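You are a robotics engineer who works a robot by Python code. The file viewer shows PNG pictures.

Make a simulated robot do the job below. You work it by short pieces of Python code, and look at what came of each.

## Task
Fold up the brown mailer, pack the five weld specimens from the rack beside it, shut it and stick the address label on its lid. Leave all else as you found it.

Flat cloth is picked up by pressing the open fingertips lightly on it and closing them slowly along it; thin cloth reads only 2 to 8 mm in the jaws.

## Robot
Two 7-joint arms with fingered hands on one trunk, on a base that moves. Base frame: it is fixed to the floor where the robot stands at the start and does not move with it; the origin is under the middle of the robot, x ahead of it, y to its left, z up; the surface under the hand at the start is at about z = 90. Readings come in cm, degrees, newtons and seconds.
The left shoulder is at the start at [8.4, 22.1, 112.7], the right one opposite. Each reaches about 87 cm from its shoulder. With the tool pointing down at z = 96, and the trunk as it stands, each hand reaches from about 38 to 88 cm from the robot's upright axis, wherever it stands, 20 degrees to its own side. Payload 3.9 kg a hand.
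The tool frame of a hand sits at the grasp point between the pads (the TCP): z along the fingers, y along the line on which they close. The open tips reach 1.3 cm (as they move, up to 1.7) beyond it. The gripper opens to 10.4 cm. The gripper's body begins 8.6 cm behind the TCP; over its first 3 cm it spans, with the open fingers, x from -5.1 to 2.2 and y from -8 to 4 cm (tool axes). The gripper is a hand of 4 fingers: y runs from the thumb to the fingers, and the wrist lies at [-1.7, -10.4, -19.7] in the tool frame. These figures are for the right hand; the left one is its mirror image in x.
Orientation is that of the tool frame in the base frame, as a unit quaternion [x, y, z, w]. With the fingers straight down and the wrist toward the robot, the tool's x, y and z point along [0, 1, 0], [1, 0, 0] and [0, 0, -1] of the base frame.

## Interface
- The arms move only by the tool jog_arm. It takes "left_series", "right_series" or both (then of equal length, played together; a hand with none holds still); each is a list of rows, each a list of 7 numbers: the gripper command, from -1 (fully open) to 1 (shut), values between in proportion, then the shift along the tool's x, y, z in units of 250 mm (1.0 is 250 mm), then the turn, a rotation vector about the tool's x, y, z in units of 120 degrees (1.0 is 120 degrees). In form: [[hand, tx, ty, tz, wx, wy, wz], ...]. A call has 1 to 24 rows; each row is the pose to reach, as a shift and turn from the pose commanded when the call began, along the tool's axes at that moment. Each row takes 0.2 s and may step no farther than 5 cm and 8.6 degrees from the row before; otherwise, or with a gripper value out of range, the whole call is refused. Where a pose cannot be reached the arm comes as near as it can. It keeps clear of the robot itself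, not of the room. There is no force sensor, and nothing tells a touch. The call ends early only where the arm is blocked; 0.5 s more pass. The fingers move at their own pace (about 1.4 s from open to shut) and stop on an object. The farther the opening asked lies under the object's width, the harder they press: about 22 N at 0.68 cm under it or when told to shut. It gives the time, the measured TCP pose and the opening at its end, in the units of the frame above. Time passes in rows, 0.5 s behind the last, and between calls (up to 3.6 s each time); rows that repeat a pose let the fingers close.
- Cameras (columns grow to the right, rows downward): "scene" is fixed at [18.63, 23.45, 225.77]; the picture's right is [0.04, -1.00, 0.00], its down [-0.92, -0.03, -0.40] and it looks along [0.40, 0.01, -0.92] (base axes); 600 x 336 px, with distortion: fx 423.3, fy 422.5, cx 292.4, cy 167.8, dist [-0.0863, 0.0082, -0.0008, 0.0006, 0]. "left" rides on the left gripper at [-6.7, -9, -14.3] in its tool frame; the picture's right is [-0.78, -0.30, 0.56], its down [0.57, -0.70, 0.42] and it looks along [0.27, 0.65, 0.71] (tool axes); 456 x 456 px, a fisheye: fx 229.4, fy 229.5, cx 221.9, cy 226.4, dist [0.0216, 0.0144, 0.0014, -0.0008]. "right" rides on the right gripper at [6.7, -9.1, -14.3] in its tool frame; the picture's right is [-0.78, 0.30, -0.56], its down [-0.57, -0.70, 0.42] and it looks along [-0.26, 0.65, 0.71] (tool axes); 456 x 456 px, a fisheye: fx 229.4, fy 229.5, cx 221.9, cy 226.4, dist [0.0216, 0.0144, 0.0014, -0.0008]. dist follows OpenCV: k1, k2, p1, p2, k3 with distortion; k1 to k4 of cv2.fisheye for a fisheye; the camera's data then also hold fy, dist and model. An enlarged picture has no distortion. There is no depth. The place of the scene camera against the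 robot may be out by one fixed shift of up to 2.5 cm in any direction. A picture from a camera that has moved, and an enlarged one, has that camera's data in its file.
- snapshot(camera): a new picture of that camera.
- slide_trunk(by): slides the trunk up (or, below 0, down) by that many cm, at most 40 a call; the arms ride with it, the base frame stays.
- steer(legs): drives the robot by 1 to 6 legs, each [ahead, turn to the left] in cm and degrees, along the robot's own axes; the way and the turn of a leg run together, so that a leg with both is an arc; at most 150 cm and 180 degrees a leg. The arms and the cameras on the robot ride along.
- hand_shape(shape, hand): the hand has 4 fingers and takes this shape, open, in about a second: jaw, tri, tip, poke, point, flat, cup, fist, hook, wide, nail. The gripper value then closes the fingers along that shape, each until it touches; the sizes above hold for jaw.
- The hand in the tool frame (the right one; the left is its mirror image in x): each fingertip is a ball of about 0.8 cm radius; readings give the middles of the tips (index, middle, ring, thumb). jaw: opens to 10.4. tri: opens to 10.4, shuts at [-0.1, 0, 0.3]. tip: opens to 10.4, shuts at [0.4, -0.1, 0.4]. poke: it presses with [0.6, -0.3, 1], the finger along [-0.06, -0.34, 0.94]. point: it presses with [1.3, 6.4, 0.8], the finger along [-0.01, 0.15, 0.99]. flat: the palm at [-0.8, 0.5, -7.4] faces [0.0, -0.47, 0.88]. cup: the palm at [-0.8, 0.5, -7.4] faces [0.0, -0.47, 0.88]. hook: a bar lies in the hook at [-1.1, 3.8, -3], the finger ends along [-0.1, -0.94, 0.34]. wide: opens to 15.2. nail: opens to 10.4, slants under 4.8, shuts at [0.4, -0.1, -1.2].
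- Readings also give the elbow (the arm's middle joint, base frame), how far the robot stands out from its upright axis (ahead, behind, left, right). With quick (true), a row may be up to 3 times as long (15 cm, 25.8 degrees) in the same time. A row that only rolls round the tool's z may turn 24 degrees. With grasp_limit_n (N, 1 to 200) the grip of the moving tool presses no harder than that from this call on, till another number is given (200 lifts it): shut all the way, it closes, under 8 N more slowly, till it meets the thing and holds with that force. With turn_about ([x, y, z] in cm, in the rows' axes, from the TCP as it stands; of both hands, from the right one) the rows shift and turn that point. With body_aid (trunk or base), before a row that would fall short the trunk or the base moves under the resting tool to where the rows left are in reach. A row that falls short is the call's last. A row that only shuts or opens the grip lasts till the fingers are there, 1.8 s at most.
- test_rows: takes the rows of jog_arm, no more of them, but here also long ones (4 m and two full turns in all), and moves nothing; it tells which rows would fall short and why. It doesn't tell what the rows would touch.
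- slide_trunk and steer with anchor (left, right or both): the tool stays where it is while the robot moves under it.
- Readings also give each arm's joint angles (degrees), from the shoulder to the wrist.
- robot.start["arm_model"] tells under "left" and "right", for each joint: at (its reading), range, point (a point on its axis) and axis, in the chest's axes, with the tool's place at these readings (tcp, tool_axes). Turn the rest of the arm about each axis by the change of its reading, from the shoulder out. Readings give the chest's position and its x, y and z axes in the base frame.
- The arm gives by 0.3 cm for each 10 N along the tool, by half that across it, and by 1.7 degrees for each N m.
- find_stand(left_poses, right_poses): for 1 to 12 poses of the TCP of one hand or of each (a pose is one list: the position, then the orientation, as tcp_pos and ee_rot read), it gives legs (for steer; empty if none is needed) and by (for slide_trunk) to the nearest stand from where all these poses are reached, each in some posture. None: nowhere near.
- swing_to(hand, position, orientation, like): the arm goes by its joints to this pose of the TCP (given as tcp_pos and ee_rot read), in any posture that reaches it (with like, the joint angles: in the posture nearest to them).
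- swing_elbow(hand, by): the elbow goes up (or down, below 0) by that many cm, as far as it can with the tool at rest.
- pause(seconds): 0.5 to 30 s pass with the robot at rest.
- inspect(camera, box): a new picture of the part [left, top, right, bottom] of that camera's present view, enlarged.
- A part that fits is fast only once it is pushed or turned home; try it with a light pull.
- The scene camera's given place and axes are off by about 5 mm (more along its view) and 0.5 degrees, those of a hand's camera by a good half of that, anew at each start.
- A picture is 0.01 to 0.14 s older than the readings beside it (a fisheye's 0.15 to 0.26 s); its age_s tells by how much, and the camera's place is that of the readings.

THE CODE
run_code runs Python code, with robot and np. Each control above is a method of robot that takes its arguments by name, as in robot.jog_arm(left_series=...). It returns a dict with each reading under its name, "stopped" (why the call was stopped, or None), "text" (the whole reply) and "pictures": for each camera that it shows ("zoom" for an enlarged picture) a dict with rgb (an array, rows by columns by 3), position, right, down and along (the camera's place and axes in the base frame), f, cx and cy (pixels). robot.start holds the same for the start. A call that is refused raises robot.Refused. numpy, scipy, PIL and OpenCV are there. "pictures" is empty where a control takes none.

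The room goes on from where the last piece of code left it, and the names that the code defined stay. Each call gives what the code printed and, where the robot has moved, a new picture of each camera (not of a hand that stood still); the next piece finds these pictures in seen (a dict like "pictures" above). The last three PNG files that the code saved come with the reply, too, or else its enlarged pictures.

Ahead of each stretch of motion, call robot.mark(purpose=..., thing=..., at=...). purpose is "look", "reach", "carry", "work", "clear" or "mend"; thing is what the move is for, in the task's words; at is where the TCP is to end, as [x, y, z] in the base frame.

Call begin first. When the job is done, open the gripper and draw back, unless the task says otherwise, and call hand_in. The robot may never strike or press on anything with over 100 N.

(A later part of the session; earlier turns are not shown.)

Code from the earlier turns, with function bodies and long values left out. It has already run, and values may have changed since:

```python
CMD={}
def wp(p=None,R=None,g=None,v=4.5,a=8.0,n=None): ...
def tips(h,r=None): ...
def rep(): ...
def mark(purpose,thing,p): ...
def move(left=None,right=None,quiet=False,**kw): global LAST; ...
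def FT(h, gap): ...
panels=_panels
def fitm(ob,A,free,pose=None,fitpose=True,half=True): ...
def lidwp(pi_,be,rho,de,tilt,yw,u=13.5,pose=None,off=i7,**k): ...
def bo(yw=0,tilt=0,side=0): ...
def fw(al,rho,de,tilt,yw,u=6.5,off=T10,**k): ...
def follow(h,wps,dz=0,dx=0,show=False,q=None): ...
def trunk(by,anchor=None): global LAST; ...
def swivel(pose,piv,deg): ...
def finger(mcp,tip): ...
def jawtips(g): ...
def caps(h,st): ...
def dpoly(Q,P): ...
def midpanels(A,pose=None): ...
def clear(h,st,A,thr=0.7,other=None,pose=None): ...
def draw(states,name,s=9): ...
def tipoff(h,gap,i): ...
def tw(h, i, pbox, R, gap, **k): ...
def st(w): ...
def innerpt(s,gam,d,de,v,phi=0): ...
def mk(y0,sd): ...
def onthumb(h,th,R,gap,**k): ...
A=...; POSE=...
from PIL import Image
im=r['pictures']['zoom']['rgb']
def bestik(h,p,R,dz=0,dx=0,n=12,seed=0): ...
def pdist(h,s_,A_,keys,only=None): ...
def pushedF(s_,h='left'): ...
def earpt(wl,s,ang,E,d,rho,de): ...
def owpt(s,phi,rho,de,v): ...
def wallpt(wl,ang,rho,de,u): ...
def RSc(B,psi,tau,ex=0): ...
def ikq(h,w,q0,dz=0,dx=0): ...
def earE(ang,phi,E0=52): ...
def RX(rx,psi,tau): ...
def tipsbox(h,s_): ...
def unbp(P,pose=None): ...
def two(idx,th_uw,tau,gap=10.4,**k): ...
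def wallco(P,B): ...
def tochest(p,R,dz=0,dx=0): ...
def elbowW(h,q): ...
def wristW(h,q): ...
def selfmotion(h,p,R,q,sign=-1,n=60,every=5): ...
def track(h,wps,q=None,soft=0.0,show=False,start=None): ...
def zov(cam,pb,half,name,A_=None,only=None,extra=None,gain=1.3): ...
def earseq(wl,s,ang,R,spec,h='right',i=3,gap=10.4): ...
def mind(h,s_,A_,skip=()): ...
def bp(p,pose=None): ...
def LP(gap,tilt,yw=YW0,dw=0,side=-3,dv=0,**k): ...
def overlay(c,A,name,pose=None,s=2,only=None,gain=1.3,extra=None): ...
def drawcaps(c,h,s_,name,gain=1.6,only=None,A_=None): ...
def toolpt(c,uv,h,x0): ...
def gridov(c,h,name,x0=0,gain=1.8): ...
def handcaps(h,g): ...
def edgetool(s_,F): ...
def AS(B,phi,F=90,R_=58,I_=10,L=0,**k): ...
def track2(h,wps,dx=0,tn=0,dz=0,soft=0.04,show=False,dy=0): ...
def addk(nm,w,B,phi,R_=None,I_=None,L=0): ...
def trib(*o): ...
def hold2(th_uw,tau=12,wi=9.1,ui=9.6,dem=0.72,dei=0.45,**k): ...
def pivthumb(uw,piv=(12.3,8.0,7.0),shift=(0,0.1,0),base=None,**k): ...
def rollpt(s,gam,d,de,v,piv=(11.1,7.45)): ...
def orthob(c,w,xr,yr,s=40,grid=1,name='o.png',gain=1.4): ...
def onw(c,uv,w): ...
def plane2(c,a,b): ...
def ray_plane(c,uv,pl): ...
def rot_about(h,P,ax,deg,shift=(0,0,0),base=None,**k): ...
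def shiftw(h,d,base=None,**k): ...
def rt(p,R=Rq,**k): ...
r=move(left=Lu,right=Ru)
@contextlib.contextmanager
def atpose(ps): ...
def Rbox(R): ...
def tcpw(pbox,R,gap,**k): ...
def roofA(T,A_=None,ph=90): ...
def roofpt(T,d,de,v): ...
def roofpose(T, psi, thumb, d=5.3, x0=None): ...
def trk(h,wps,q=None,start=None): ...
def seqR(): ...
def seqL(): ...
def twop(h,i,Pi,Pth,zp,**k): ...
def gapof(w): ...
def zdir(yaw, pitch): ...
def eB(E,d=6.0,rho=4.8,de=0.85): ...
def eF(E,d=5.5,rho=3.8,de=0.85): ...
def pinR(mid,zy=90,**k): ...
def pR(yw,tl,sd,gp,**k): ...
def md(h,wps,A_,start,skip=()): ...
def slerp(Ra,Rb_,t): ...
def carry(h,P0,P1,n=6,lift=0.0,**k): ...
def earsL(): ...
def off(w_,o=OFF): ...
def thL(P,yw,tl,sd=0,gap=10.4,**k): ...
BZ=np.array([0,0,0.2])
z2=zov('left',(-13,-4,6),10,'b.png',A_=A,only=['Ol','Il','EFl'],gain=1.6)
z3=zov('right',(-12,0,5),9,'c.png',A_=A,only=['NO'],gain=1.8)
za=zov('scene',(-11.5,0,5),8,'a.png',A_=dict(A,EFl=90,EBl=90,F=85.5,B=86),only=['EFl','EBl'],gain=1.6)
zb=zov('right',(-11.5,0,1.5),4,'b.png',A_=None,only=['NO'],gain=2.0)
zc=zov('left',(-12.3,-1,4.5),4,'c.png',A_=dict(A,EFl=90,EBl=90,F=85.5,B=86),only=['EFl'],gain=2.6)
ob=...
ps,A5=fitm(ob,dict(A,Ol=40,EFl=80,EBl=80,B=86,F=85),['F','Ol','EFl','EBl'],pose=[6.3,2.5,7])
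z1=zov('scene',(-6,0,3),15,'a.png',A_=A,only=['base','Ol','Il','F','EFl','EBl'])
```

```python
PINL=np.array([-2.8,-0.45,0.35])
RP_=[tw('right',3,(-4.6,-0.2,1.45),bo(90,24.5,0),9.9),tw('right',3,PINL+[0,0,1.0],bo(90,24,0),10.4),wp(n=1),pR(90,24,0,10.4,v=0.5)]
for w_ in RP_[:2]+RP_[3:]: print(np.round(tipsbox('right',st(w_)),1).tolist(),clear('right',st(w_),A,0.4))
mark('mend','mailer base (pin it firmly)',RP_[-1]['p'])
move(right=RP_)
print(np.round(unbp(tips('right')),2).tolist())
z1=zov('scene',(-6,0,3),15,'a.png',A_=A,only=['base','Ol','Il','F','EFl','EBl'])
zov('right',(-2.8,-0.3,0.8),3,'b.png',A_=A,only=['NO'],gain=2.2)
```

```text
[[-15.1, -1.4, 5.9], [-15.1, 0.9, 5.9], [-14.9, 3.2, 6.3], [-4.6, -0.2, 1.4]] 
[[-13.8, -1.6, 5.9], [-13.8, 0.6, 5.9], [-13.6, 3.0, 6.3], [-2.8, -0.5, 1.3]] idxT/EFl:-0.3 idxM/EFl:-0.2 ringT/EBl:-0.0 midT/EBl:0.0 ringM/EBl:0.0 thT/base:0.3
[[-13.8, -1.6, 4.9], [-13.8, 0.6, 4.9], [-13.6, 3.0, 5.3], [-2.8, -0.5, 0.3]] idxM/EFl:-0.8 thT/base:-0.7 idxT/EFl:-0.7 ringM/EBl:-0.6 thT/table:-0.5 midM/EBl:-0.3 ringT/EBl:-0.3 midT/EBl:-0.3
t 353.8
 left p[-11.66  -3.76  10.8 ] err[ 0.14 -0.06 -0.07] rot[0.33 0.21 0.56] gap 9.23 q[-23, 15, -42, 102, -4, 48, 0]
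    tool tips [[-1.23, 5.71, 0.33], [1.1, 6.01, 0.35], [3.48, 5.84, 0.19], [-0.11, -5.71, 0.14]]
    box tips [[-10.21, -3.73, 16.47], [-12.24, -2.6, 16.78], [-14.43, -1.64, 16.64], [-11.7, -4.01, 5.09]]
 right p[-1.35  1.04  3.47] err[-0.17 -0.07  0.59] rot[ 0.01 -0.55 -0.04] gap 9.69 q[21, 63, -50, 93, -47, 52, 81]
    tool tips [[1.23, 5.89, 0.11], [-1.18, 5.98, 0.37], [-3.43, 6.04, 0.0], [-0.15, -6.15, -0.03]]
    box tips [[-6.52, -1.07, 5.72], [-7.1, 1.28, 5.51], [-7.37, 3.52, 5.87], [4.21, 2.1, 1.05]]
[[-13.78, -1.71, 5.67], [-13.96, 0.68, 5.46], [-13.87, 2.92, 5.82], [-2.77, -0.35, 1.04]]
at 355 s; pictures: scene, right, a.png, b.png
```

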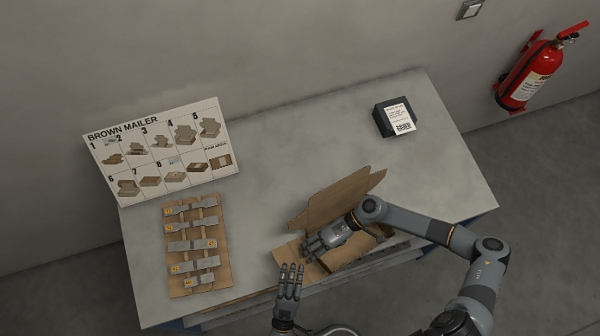

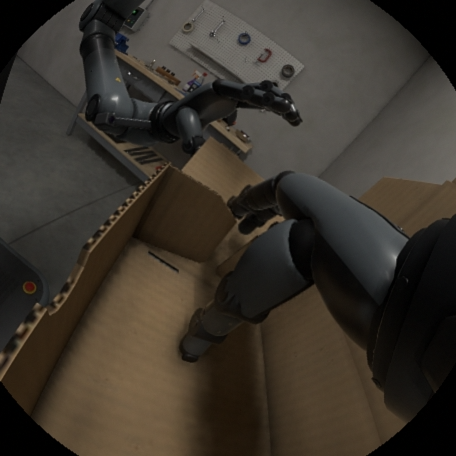

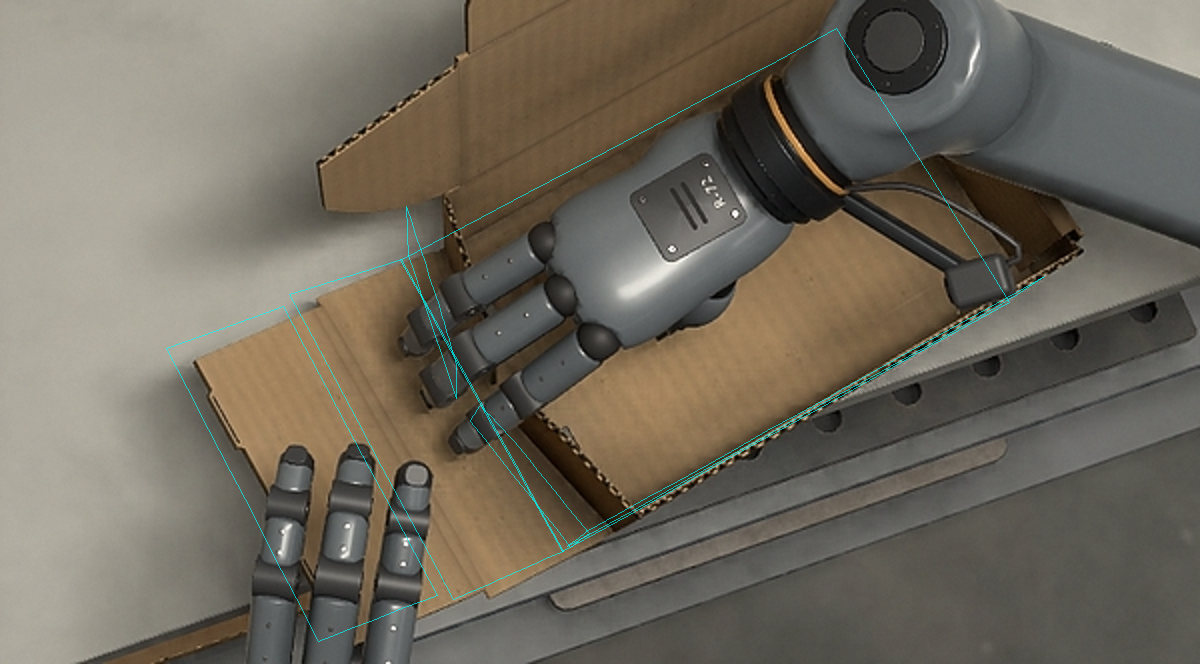

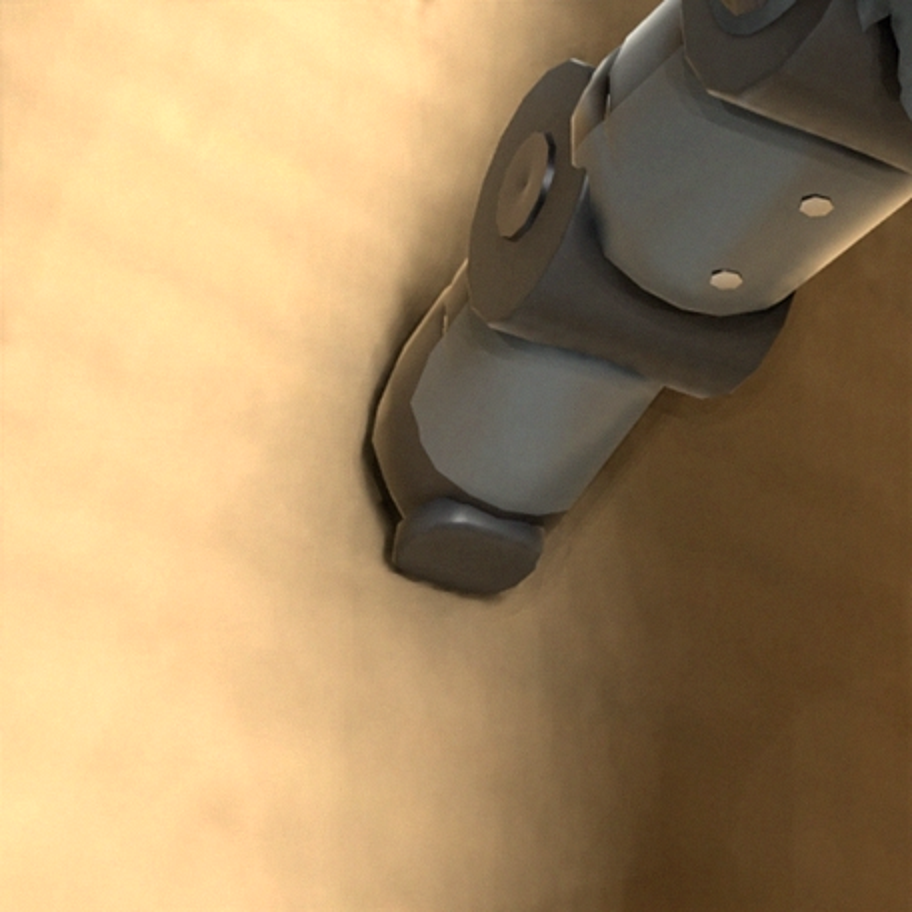

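```python
ob=[(z1,'Il',2,(194,362)),(z1,'Ol',2,(316,296)),(z1,'Ol',1,(487,597)),(z1,'Ol',0,(611,533)),(z1,'F',6,(640,517)),(z1,'F',2,(1080,252)),(z1,'B',3,(445,195)),(z1,'Ol',3,(441,250))]
ps,A5=fitm(ob,dict(A,Ol=30),['F','B','Ol'],pose=[8.8,3.2,10])
POSE[:]=ps; A.update(A5); A.update(EFl=75,EBl=75)
z1=zov('scene',(-8,0,3),13,'a.png',A_=A,only=['base','Ol','Il','F','EFl','EBl'])
z2=zov('left',(-15,-4,4),10,'b.png',A_=A,only=['Ol','Il','EFl'],gain=1.8)
print(np.round(unbp(tips('left')),2).tolist(),np.round(unbp(tips('right')),2).tolist())
print(np.round(tipsbox('left',CMD['left']),2).tolist(),np.round(tipsbox('right',CMD['right']),2).tolist())
```

```text
pose [ 8.86  3.16 10.84] {'F': 84.5, 'B': 85.5, 'Ol': 31.5} res [0.19 0.16 0.2  0.12 0.15 0.2  0.06 0.1 ]
[[-19.86, -3.16, 16.33], [-21.63, -1.68, 16.64], [-23.58, -0.33, 16.5], [-21.37, -3.15, 5.05]] [[-15.77, -1.25, 5.67], [-15.89, 1.14, 5.46], [-15.75, 3.37, 5.82], [-4.73, -0.16, 1.04]]
[[-19.96, -2.97, 16.69], [-21.72, -1.51, 16.68], [-23.82, -0.32, 16.71], [-21.6, -3.08, 4.83]] [[-15.78, -1.18, 4.92], [-15.74, 1.1, 4.9], [-15.51, 3.47, 5.28], [-4.76, -0.26, 0.35]]
at 357 s; pictures: a.png, b.png
```

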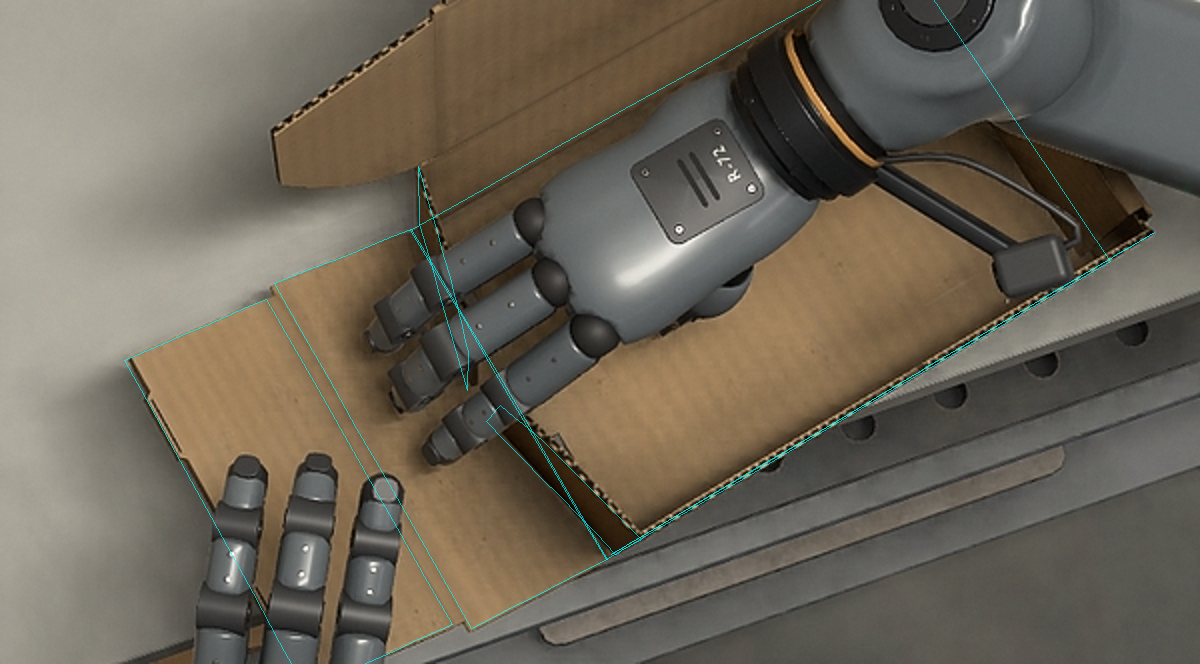

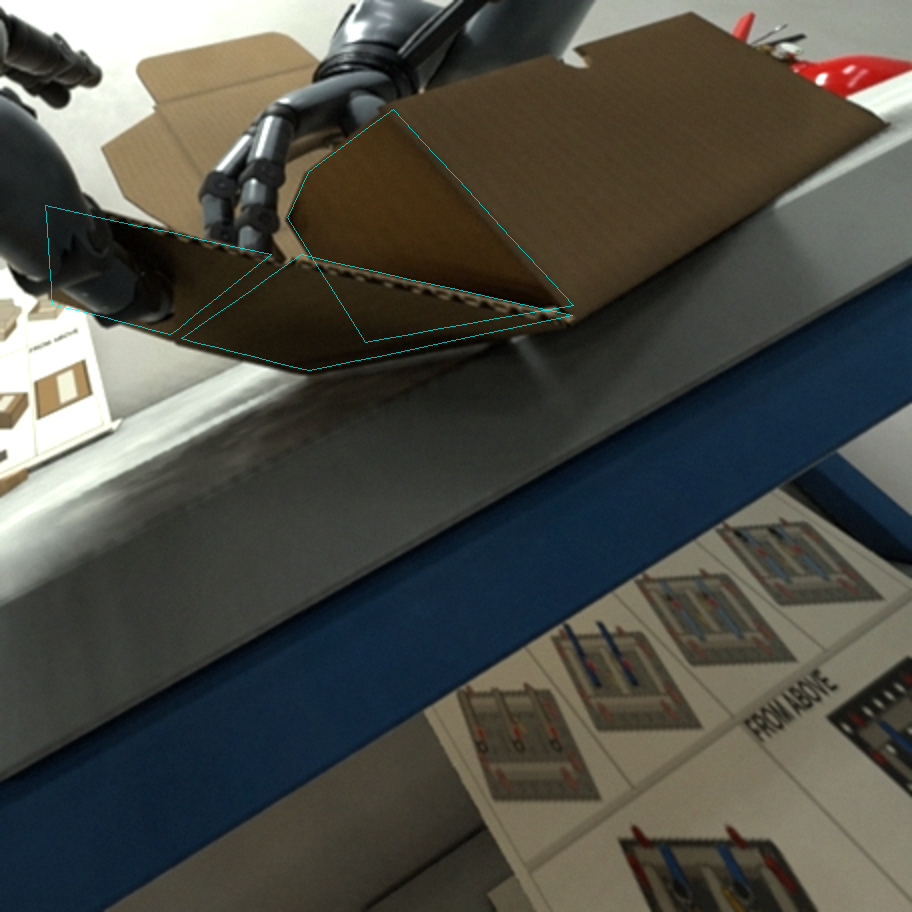

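```python
def r2(mid,th,**k): return twop('right',1,mid,th,zdir(90,75),**k)
T0=np.array([-4.76,-0.3,0.35]); PINL=np.array([-2.7,-0.4,0.3])
LS=[thL(owpt(-1,30.5,rho,0.9,v)+BZ,-39,86,v=1.2) for rho,v in ((8.6,-3.7),(6.5,-4.3))]
HOP=[wp(n=2),r2((-14.4,0.8,4.2),T0,v=1.0,a=4),r2((-13.6,0.7,2.9),T0,v=1.0,a=4),r2((-13.5,0.7,1.85),T0,a=4),wp(n=1)]
HOP2=[r2((-13.5,0.7,1.85),T0+[0.3,0,1.25],a=4),r2((-13.5,0.7,1.85),(-3.6,-0.35,1.6)),r2((-13.5,0.7,1.85),PINL+[0,0,1.25]),wp(n=2),r2((-13.5,0.7,1.9),PINL,a=4)]
for w_ in HOP[1:4]+HOP2[:3]+HOP2[4:]: print(gapof(w_),np.round(tipsbox('right',st(w_)),1).tolist(),clear('right',off(w_,np.array([-0.15,0,0.4])),dict(A,EFl=88,EBl=88),0.3,other=st(LS[-1])))
print(track2('right',HOP+HOP2),track2('left',LS))
mark('mend','mailer left ears and base pin',HOP2[-1]['p'])
move(left=LS,right=HOP)
print(np.round(unbp(tips('left')),2).tolist(),np.round(unbp(tips('right')),2).tolist())
z1=zov('scene',(-8,0,3),13,'a.png',A_=dict(A,EFl=88,EBl=88),only=['base','Ol','Il','F','EFl','EBl'])
z2=zov('left',(-13,-2,3),8,'b.png',A_=A,only=['Ol'],gain=1.8)
z3=zov('right',(-12.5,0,3),6,'c.png',A_=A,only=['NO'],gain=1.8)
```

```text
8.86 [[-14.4, -1.4, 4.2], [-14.4, 0.8, 4.2], [-14.2, 3.1, 4.6], [-4.8, -0.3, 0.3]] thT/base:-0.3 thT/table:-0.1
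7.66 [[-13.6, -1.5, 2.9], [-13.6, 0.7, 2.9], [-13.5, 2.9, 3.3], [-4.8, -0.3, 0.4]] thT/base:-0.3 thT/table:-0.1 idxP/EFl:0.3
7.33 [[-13.5, -1.4, 1.9], [-13.5, 0.7, 1.8], [-13.4, 2.9, 2.2], [-4.8, -0.3, 0.4]] thT/base:-0.3 thT/table:-0.1 midT/Ol:-0.0 ringP/EBl:-0.0 idxT/Ol:-0.0 idxP/EFl:0.0
7.5 [[-13.5, -1.4, 1.9], [-13.5, 0.7, 1.8], [-13.5, 3.0, 2.2], [-4.5, -0.3, 1.6]] midT/Ol:-0.0 idxT/Ol:0.0 ringT/Ol:0.3
8.38 [[-13.5, -1.5, 1.9], [-13.5, 0.7, 1.8], [-13.5, 3.0, 2.2], [-3.6, -0.4, 1.6]] midT/Ol:-0.0 idxT/Ol:0.0 ringP/EBl:0.2 ringT/Ol:0.3
9.29 [[-13.5, -1.5, 1.9], [-13.5, 0.7, 1.8], [-13.5, 3.0, 2.2], [-2.7, -0.4, 1.6]] midT/Ol:-0.0 ringP/EBl:-0.0 idxT/Ol:0.0 idxP/EFl:0.0 ringT/Ol:0.3
9.4 [[-13.5, -1.5, 1.9], [-13.5, 0.7, 1.9], [-13.4, 3.0, 2.3], [-2.7, -0.4, 0.3]] idxP/EFl:-0.6 ringP/EBl:-0.6 thT/base:-0.3 thT/table:-0.1 idxM/EFl:-0.1 midT/Ol:-0.0 idxT/Ol:0.0 midP/EBl:0.0
[52, 52, 52, 52, 52, 51, 51, 50, 50, 49, 48, 48, 47, 47, 47, 47, 48, 50] [38, 37, 36, 35, 34]
t 360.3
 left p[-7.91 -4.21  8.76] err[-0.05 -0.01 -0.08] rot[0.4  0.24 0.17] gap 9.09 q[-21, 12, -47, 97, 0, 49, -7]
    tool tips [[-1.23, 5.71, 0.33], [1.1, 6.01, 0.35], [3.48, 5.84, 0.19], [-0.05, -5.65, 0.08]]
    box tips [[-6.45, -4.18, 14.43], [-8.49, -3.06, 14.74], [-10.67, -2.09, 14.6], [-8.03, -4.47, 3.12]]
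 right p[0.18 1.29 2.3 ] err[0.23 0.18 0.88] rot[ 0.42 -1.64 -0.1 ] gap 5.89 q[30, 67, -57, 95, -60, 51, 94]
    tool tips [[1.05, 3.13, 0.4], [-1.18, 3.6, 0.29], [-3.33, 3.69, 0.05], [-0.1, -3.8, 0.42]]
    box tips [[-2.71, -0.37, 2.43], [-3.59, 1.73, 2.6], [-4.06, 3.83, 2.85], [3.76, 2.11, 1.26]]
[[-16.29, -4.3, 14.31], [-18.06, -2.82, 14.62], [-20.01, -1.47, 14.48], [-17.88, -4.29, 3.09]] [[-11.93, -1.28, 2.41], [-12.39, 0.93, 2.58], [-12.46, 3.06, 2.82], [-5.16, -0.08, 1.25]]
at 362 s; pictures: scene, right, left, a.png, b.png, c.png
```

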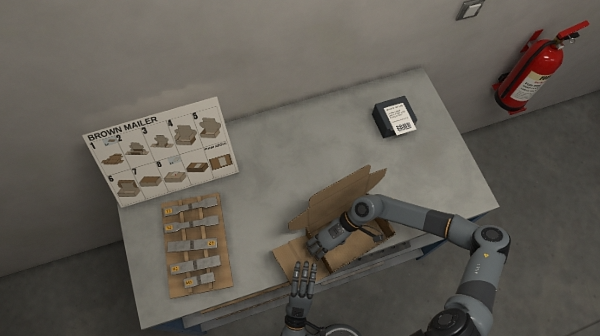

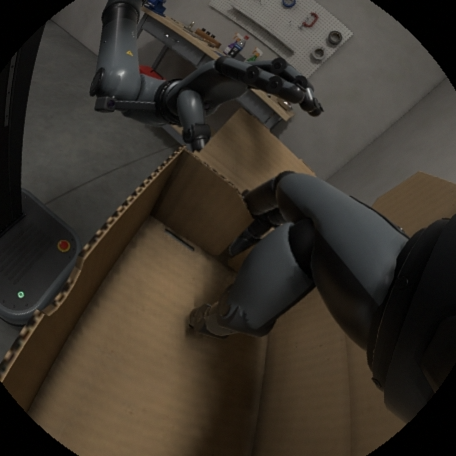

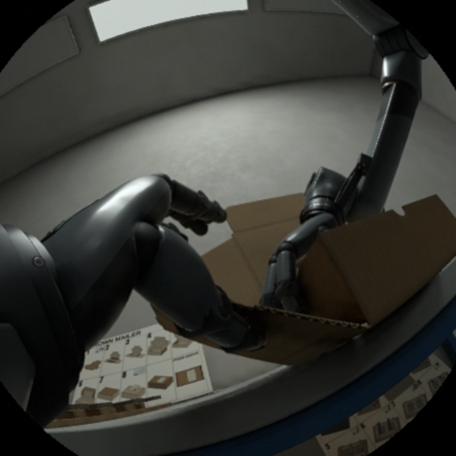

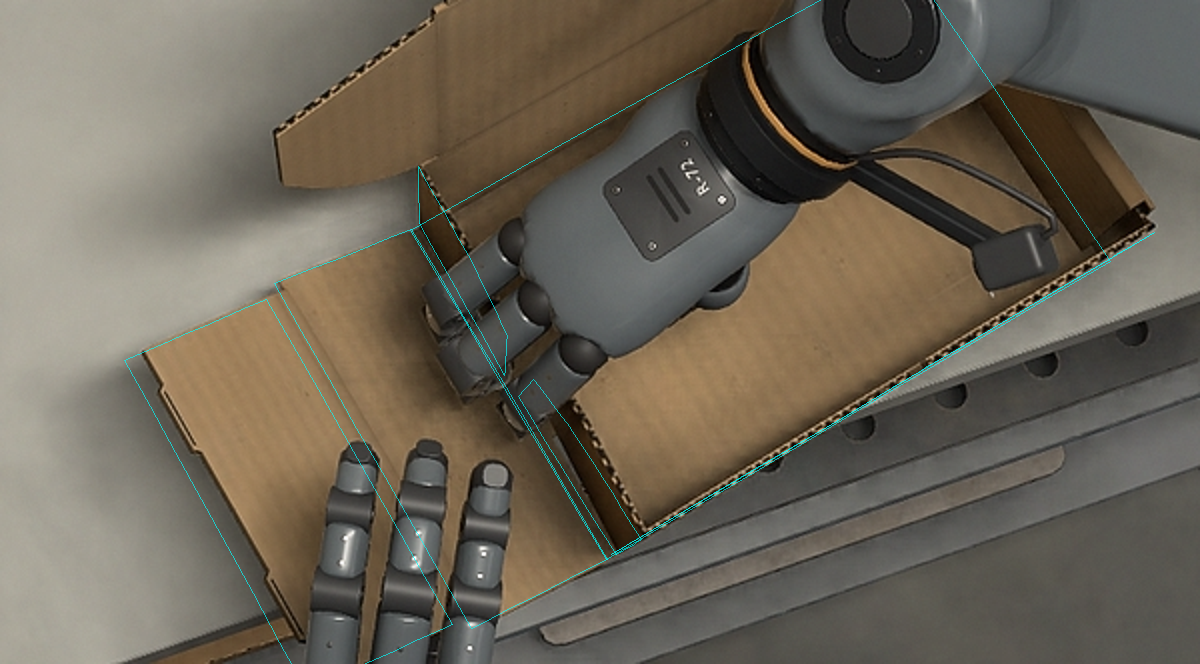

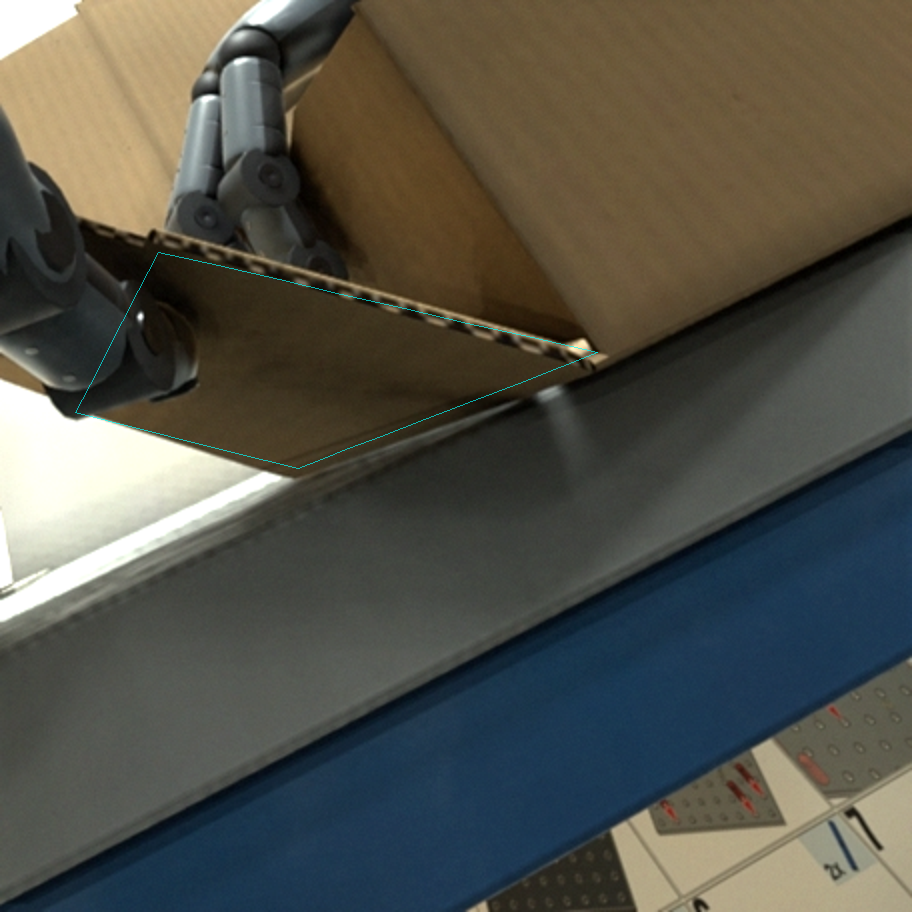

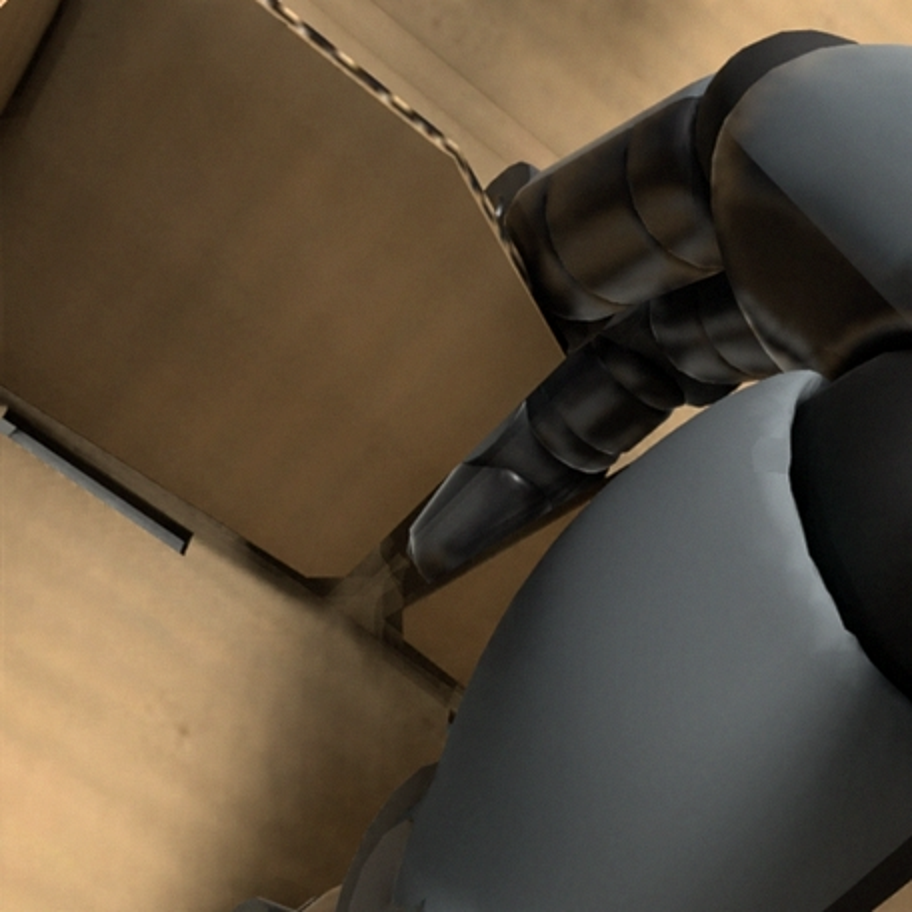

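```python
HOP2=[r2((-13.85,0.7,2.05),T0),wp(n=2),r2((-13.8,0.7,2.05),T0+[0.2,0,1.2],a=4),r2((-13.8,0.7,2.05),(-3.7,-0.35,1.6)),r2((-13.8,0.7,2.05),PINL+[-0.1,0,1.25]),wp(n=2),r2((-13.8,0.7,2.3),PINL+[-0.1,0,0],a=4),wp(n=1)]
print([gapof(w_) for w_ in HOP2 if w_['g'] is not None])
mark('mend','mailer base (pin further right)',HOP2[-2]['p'])
move(right=HOP2)
print(np.round(unbp(tips('left')),2).tolist(),np.round(unbp(tips('right')),2).tolist())
z1=zov('scene',(-8,0,3),13,'a.png',A_=dict(A,EFl=88,EBl=88),only=['base','Ol','Il','F','EFl','EBl'])
z2=zov('left',(-13,-2,3),8,'b.png',A_=A,only=['Ol'],gain=1.8)
```

```text
[7.71, 7.72, 8.59, 9.5, 9.67]
t 364.7
 left p[-7.98 -4.17  8.77] err[-0.12  0.03 -0.07] rot[0.46 0.09 0.18] gap 9.14 q[-21, 12, -47, 97, 0, 49, -7]
    tool tips [[-1.23, 5.71, 0.33], [1.1, 6.01, 0.35], [3.48, 5.84, 0.19], [-0.11, -5.72, 0.08]]
    box tips [[-6.54, -4.15, 14.44], [-8.58, -3.03, 14.75], [-10.76, -2.06, 14.6], [-8.04, -4.46, 3.06]]
 right p[0.64 1.29 2.22] err[-0.13  0.08  0.64] rot[ 0.4  -1.09  0.45] gap 9.39 q[29, 68, -56, 95, -58, 51, 91]
    tool tips [[1.07, 4.63, 0.64], [-1.09, 5.91, 0.25], [-3.43, 5.65, 0.07], [-0.01, -5.83, 0.23]]
    box tips [[-3.73, -0.67, 2.45], [-5.32, 1.21, 3.07], [-5.49, 3.57, 3.19], [6.21, 2.41, 0.91]]
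[[-16.37, -4.25, 14.32], [-18.14, -2.77, 14.63], [-20.09, -1.43, 14.49], [-17.88, -4.27, 3.03]] [[-12.98, -1.39, 2.43], [-14.17, 0.75, 3.04], [-13.91, 3.07, 3.16], [-2.72, -0.24, 0.91]]
at 365 s; pictures: scene, right, a.png, b.png
```

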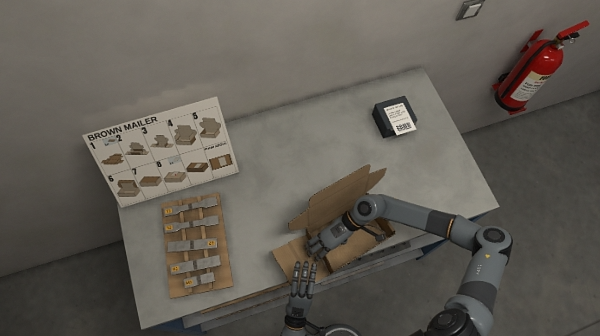

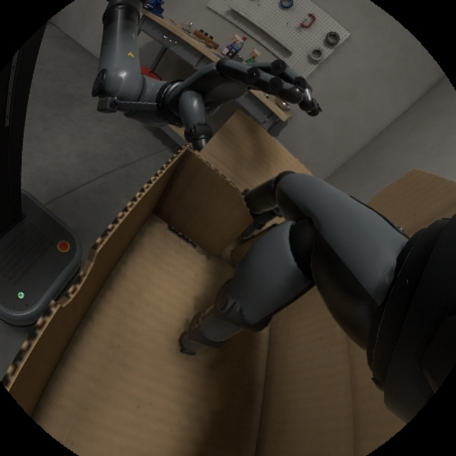

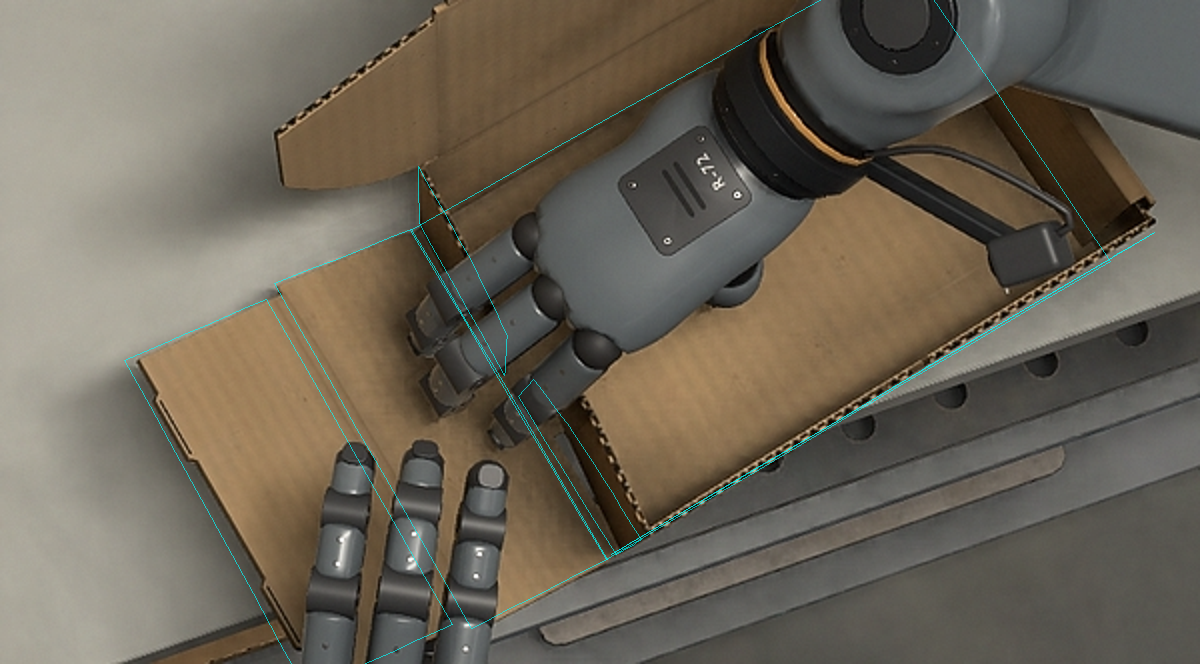

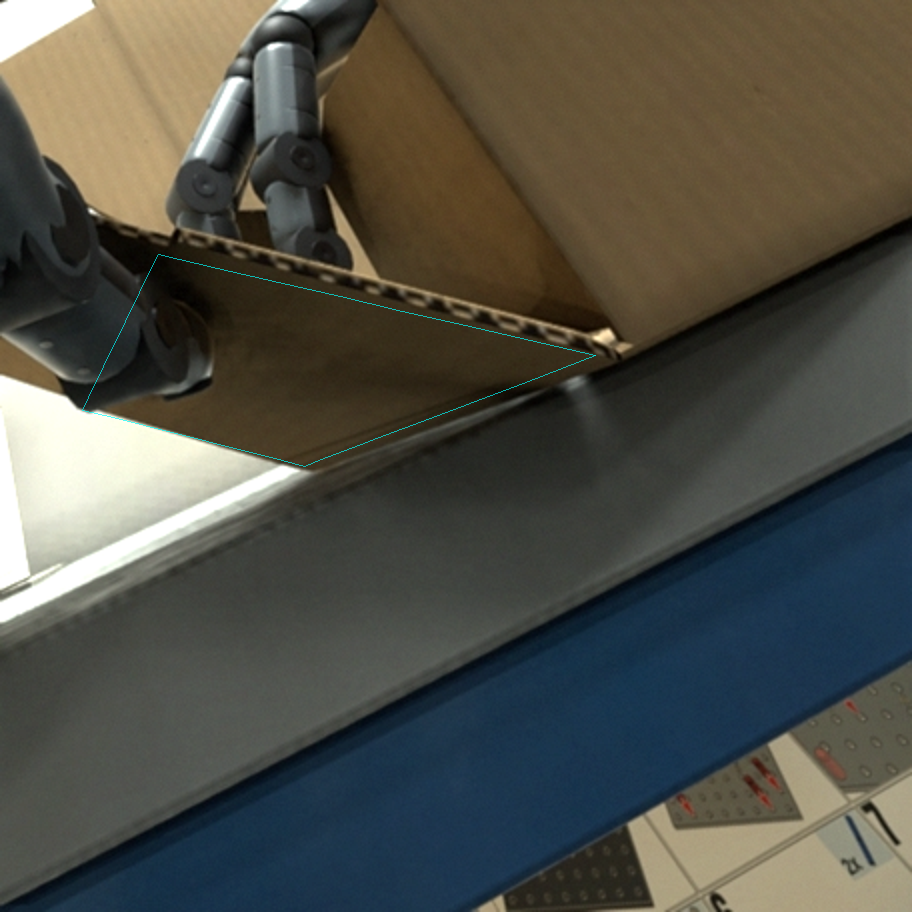

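```python
import inspect as _i
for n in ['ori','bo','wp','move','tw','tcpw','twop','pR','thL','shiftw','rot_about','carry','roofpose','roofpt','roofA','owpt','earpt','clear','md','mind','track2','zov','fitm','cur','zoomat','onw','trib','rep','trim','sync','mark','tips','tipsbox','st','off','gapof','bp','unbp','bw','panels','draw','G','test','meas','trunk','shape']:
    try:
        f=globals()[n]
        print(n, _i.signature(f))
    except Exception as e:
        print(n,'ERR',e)
print(POSE, A)
```

```text
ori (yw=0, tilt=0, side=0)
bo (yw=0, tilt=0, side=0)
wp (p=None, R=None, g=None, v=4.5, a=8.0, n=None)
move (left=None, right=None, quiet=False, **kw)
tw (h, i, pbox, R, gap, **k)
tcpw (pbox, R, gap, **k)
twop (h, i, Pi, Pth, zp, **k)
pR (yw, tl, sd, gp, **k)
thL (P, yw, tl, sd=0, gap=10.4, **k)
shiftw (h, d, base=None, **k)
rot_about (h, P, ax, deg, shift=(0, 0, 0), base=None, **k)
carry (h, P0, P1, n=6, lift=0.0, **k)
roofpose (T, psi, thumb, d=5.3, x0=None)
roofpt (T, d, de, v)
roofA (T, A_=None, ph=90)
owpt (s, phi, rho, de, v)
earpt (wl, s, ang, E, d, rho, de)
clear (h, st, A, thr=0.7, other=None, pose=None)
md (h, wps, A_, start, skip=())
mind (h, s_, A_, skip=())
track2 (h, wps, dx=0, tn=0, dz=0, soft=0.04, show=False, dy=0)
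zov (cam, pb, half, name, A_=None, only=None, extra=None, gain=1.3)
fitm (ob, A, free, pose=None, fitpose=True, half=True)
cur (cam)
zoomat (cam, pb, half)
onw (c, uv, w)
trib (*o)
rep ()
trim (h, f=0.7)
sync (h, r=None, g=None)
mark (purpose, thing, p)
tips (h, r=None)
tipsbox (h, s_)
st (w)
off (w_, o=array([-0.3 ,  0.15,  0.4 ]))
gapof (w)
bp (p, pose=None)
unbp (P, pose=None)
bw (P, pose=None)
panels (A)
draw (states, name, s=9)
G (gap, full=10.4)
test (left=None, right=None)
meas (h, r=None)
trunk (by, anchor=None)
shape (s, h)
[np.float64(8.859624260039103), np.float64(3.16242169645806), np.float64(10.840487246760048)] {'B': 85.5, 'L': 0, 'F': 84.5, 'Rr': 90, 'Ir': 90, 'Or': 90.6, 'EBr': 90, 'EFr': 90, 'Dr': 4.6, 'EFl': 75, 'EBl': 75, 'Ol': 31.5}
at 365 s; pictures: none, as the robot has not moved
```

```python
A['EFl']=A['EBl']=89
rep()
c1=zov('scene',[-6,0,3],24,'z1.png',A_=A)
s=robot.snapshot('scene')
from PIL import Image
Image.fromarray(s['pictures']['scene']['rgb']).resize((1200,672),Image.LANCZOS).save('sc.png')
r=robot.snapshot('right'); l=robot.snapshot('left')
im=np.hstack([l['pictures']['left']['rgb'],r['pictures']['right']['rgb']])
Image.fromarray(im).resize((1824,912),Image.LANCZOS).save('lr.png')
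```

```text
t 364.7
 left p[-7.98 -4.17  8.77] err[-0.12  0.03 -0.07] rot[0.46 0.09 0.18] gap 9.14 q[-21, 12, -47, 97, 0, 49, -7]
    tool tips [[-1.23, 5.71, 0.33], [1.1, 6.01, 0.35], [3.48, 5.84, 0.19], [-0.11, -5.72, 0.08]]
    box tips [[-6.54, -4.15, 14.44], [-8.58, -3.03, 14.75], [-10.76, -2.06, 14.6], [-8.04, -4.46, 3.06]]
 right p[0.64 1.29 2.22] err[-0.13  0.08  0.64] rot[ 0.4  -1.09  0.45] gap 9.39 q[29, 68, -56, 95, -58, 51, 91]
    tool tips [[1.07, 4.63, 0.64], [-1.09, 5.91, 0.25], [-3.43, 5.65, 0.07], [-0.01, -5.83, 0.23]]
    box tips [[-3.73, -0.67, 2.45], [-5.32, 1.21, 3.07], [-5.49, 3.57, 3.19], [6.21, 2.41, 0.91]]
Traceback (most recent call last):
  File "code208", line 5, in <module>
    s=robot.snapshot('scene')
TypeError: Robot.__getattr__.<locals>.call() takes 0 positional arguments but 1 was given
at 368 s; pictures: z1.png
```

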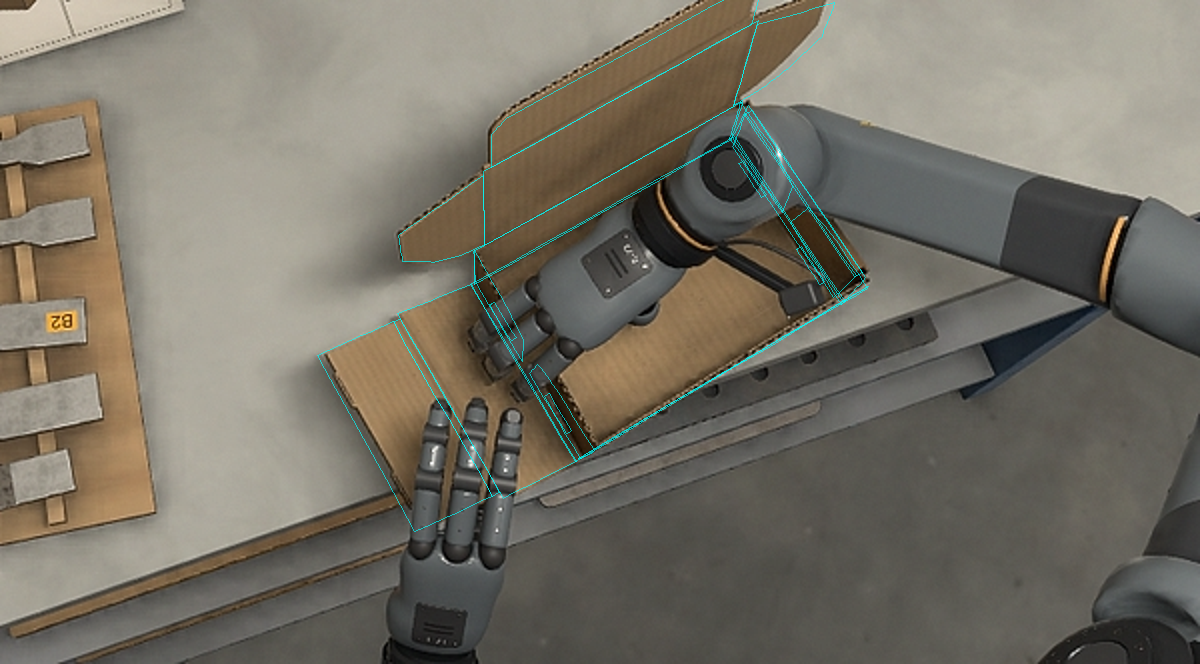

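```python
def look3(name='lr.png'):
    r=robot.snapshot(camera='right'); l=robot.snapshot(camera='left')
    im=np.hstack([l['pictures']['left']['rgb'],r['pictures']['right']['rgb']])
    Image.fromarray(im).resize((1824,912),Image.LANCZOS).save(name)
look3()
c2=zov('left',[-12,0,4],14,'z2.png',A_=A)
c3=zov('right',[-12,0,4],14,'z3.png',A_=A)
```

```text
at 371 s; pictures: lr.png, z2.png, z3.png
```

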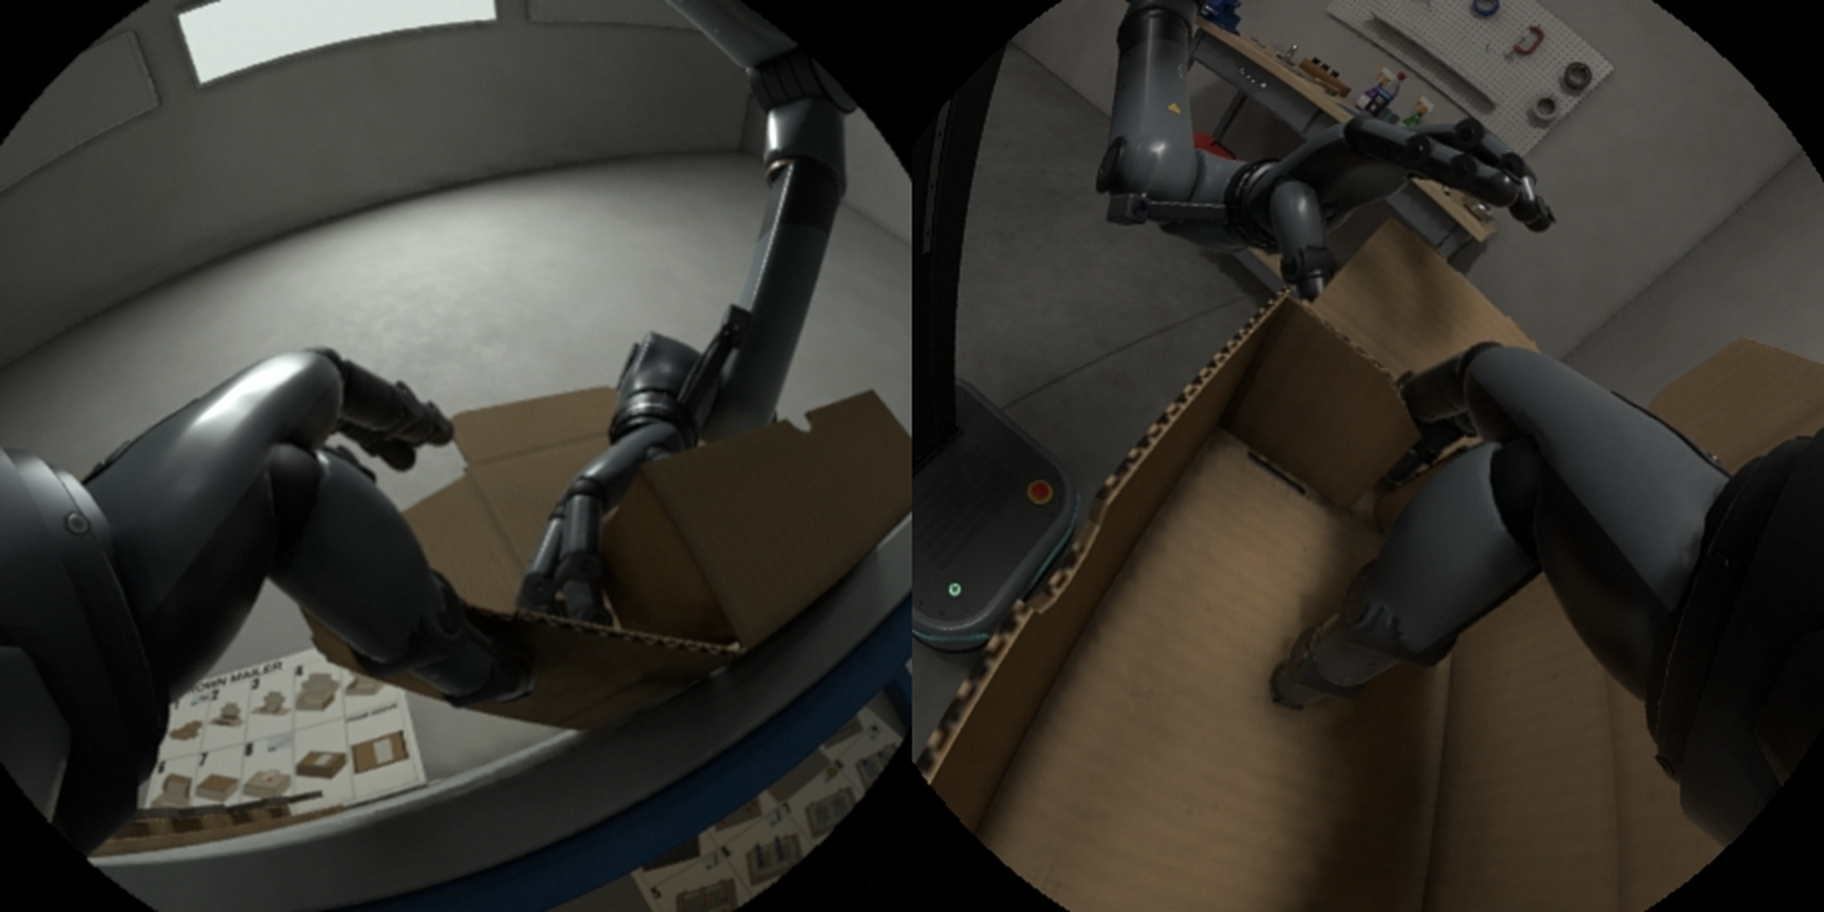

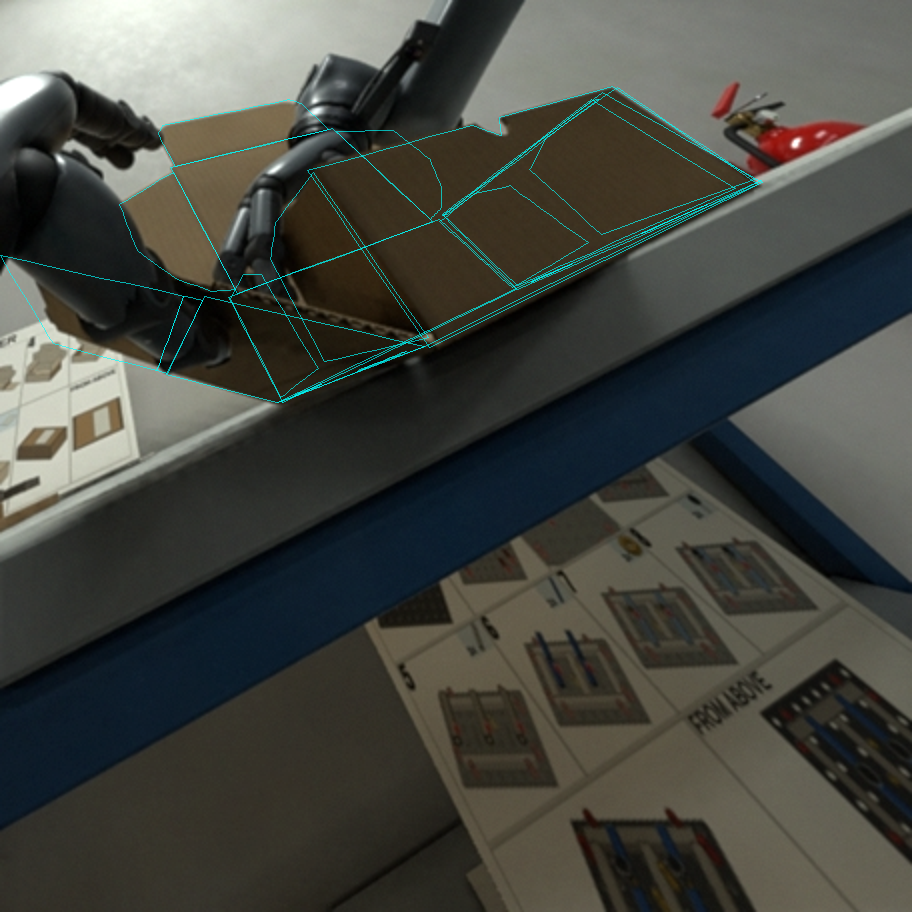

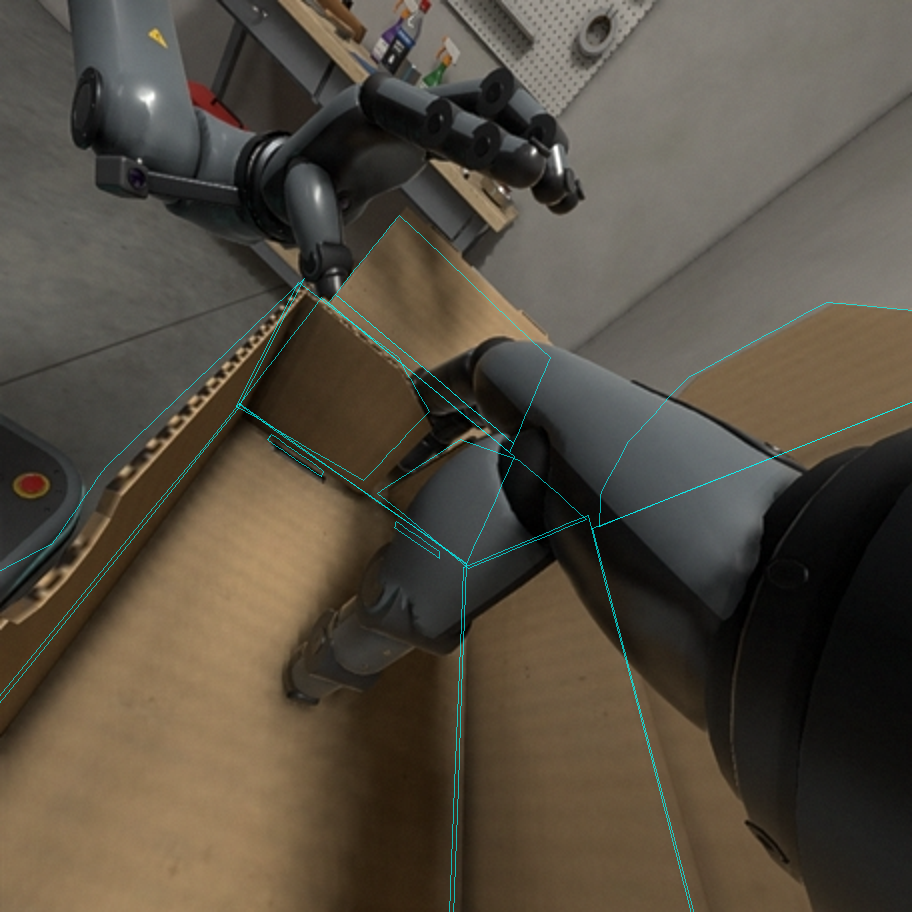

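```python
c1=zov('scene',[-14,0,3],13,'z1.png',A_=A,only=['NO'])
c1b=zov('scene',[8,0,5],13,'z2.png',A_=A,only=['NO'])
for k,v in panels(A).items():
    if k in('F','B','Ol','Il','Or','EFl','EBl','L'): print(k,np.round(np.array(v),2).tolist())
```

```text
F [[-11.5, -7.35, 0.11], [11.5, -7.35, 0.11], [11.5, -8.05, 7.43], [1.1, -8.05, 7.43], [0.0, -7.96, 6.43], [-1.1, -8.05, 7.43], [-11.5, -8.05, 7.43]]
B [[-11.5, 7.35, 0.11], [11.5, 7.35, 0.11], [11.5, 7.92, 7.39], [-11.5, 7.92, 7.39]]
L [[-10.65, 7.93, 7.44], [10.65, 7.93, 7.44], [10.65, 9.05, 21.69], [-10.65, 9.05, 21.69]]
Or [[11.7, -7.45, 0.1], [11.62, -7.45, 7.5], [11.62, 7.45, 7.5], [11.7, 7.45, 0.1]]
EFl [[-11.4, -7.47, 0.35], [-11.52, -0.51, 1.02], [-11.52, -1.02, 6.39], [-11.48, -3.53, 7.41], [-11.4, -8.13, 7.22]]
EBl [[-11.4, 7.47, 0.35], [-11.52, 0.49, 0.9], [-11.52, 0.91, 6.28], [-11.48, 3.4, 7.34], [-11.4, 8.01, 7.23]]
Ol [[-11.75, -7.45, 0.19], [-18.06, -7.45, 4.05], [-18.06, 7.45, 4.05], [-11.75, 7.45, 0.19]]
Il [[-18.65, -7.0, 4.42], [-24.75, -6.8, 8.15], [-24.75, 6.8, 8.15], [-18.65, 7.0, 4.42]]
at 374 s; pictures: z1.png, z2.png
```

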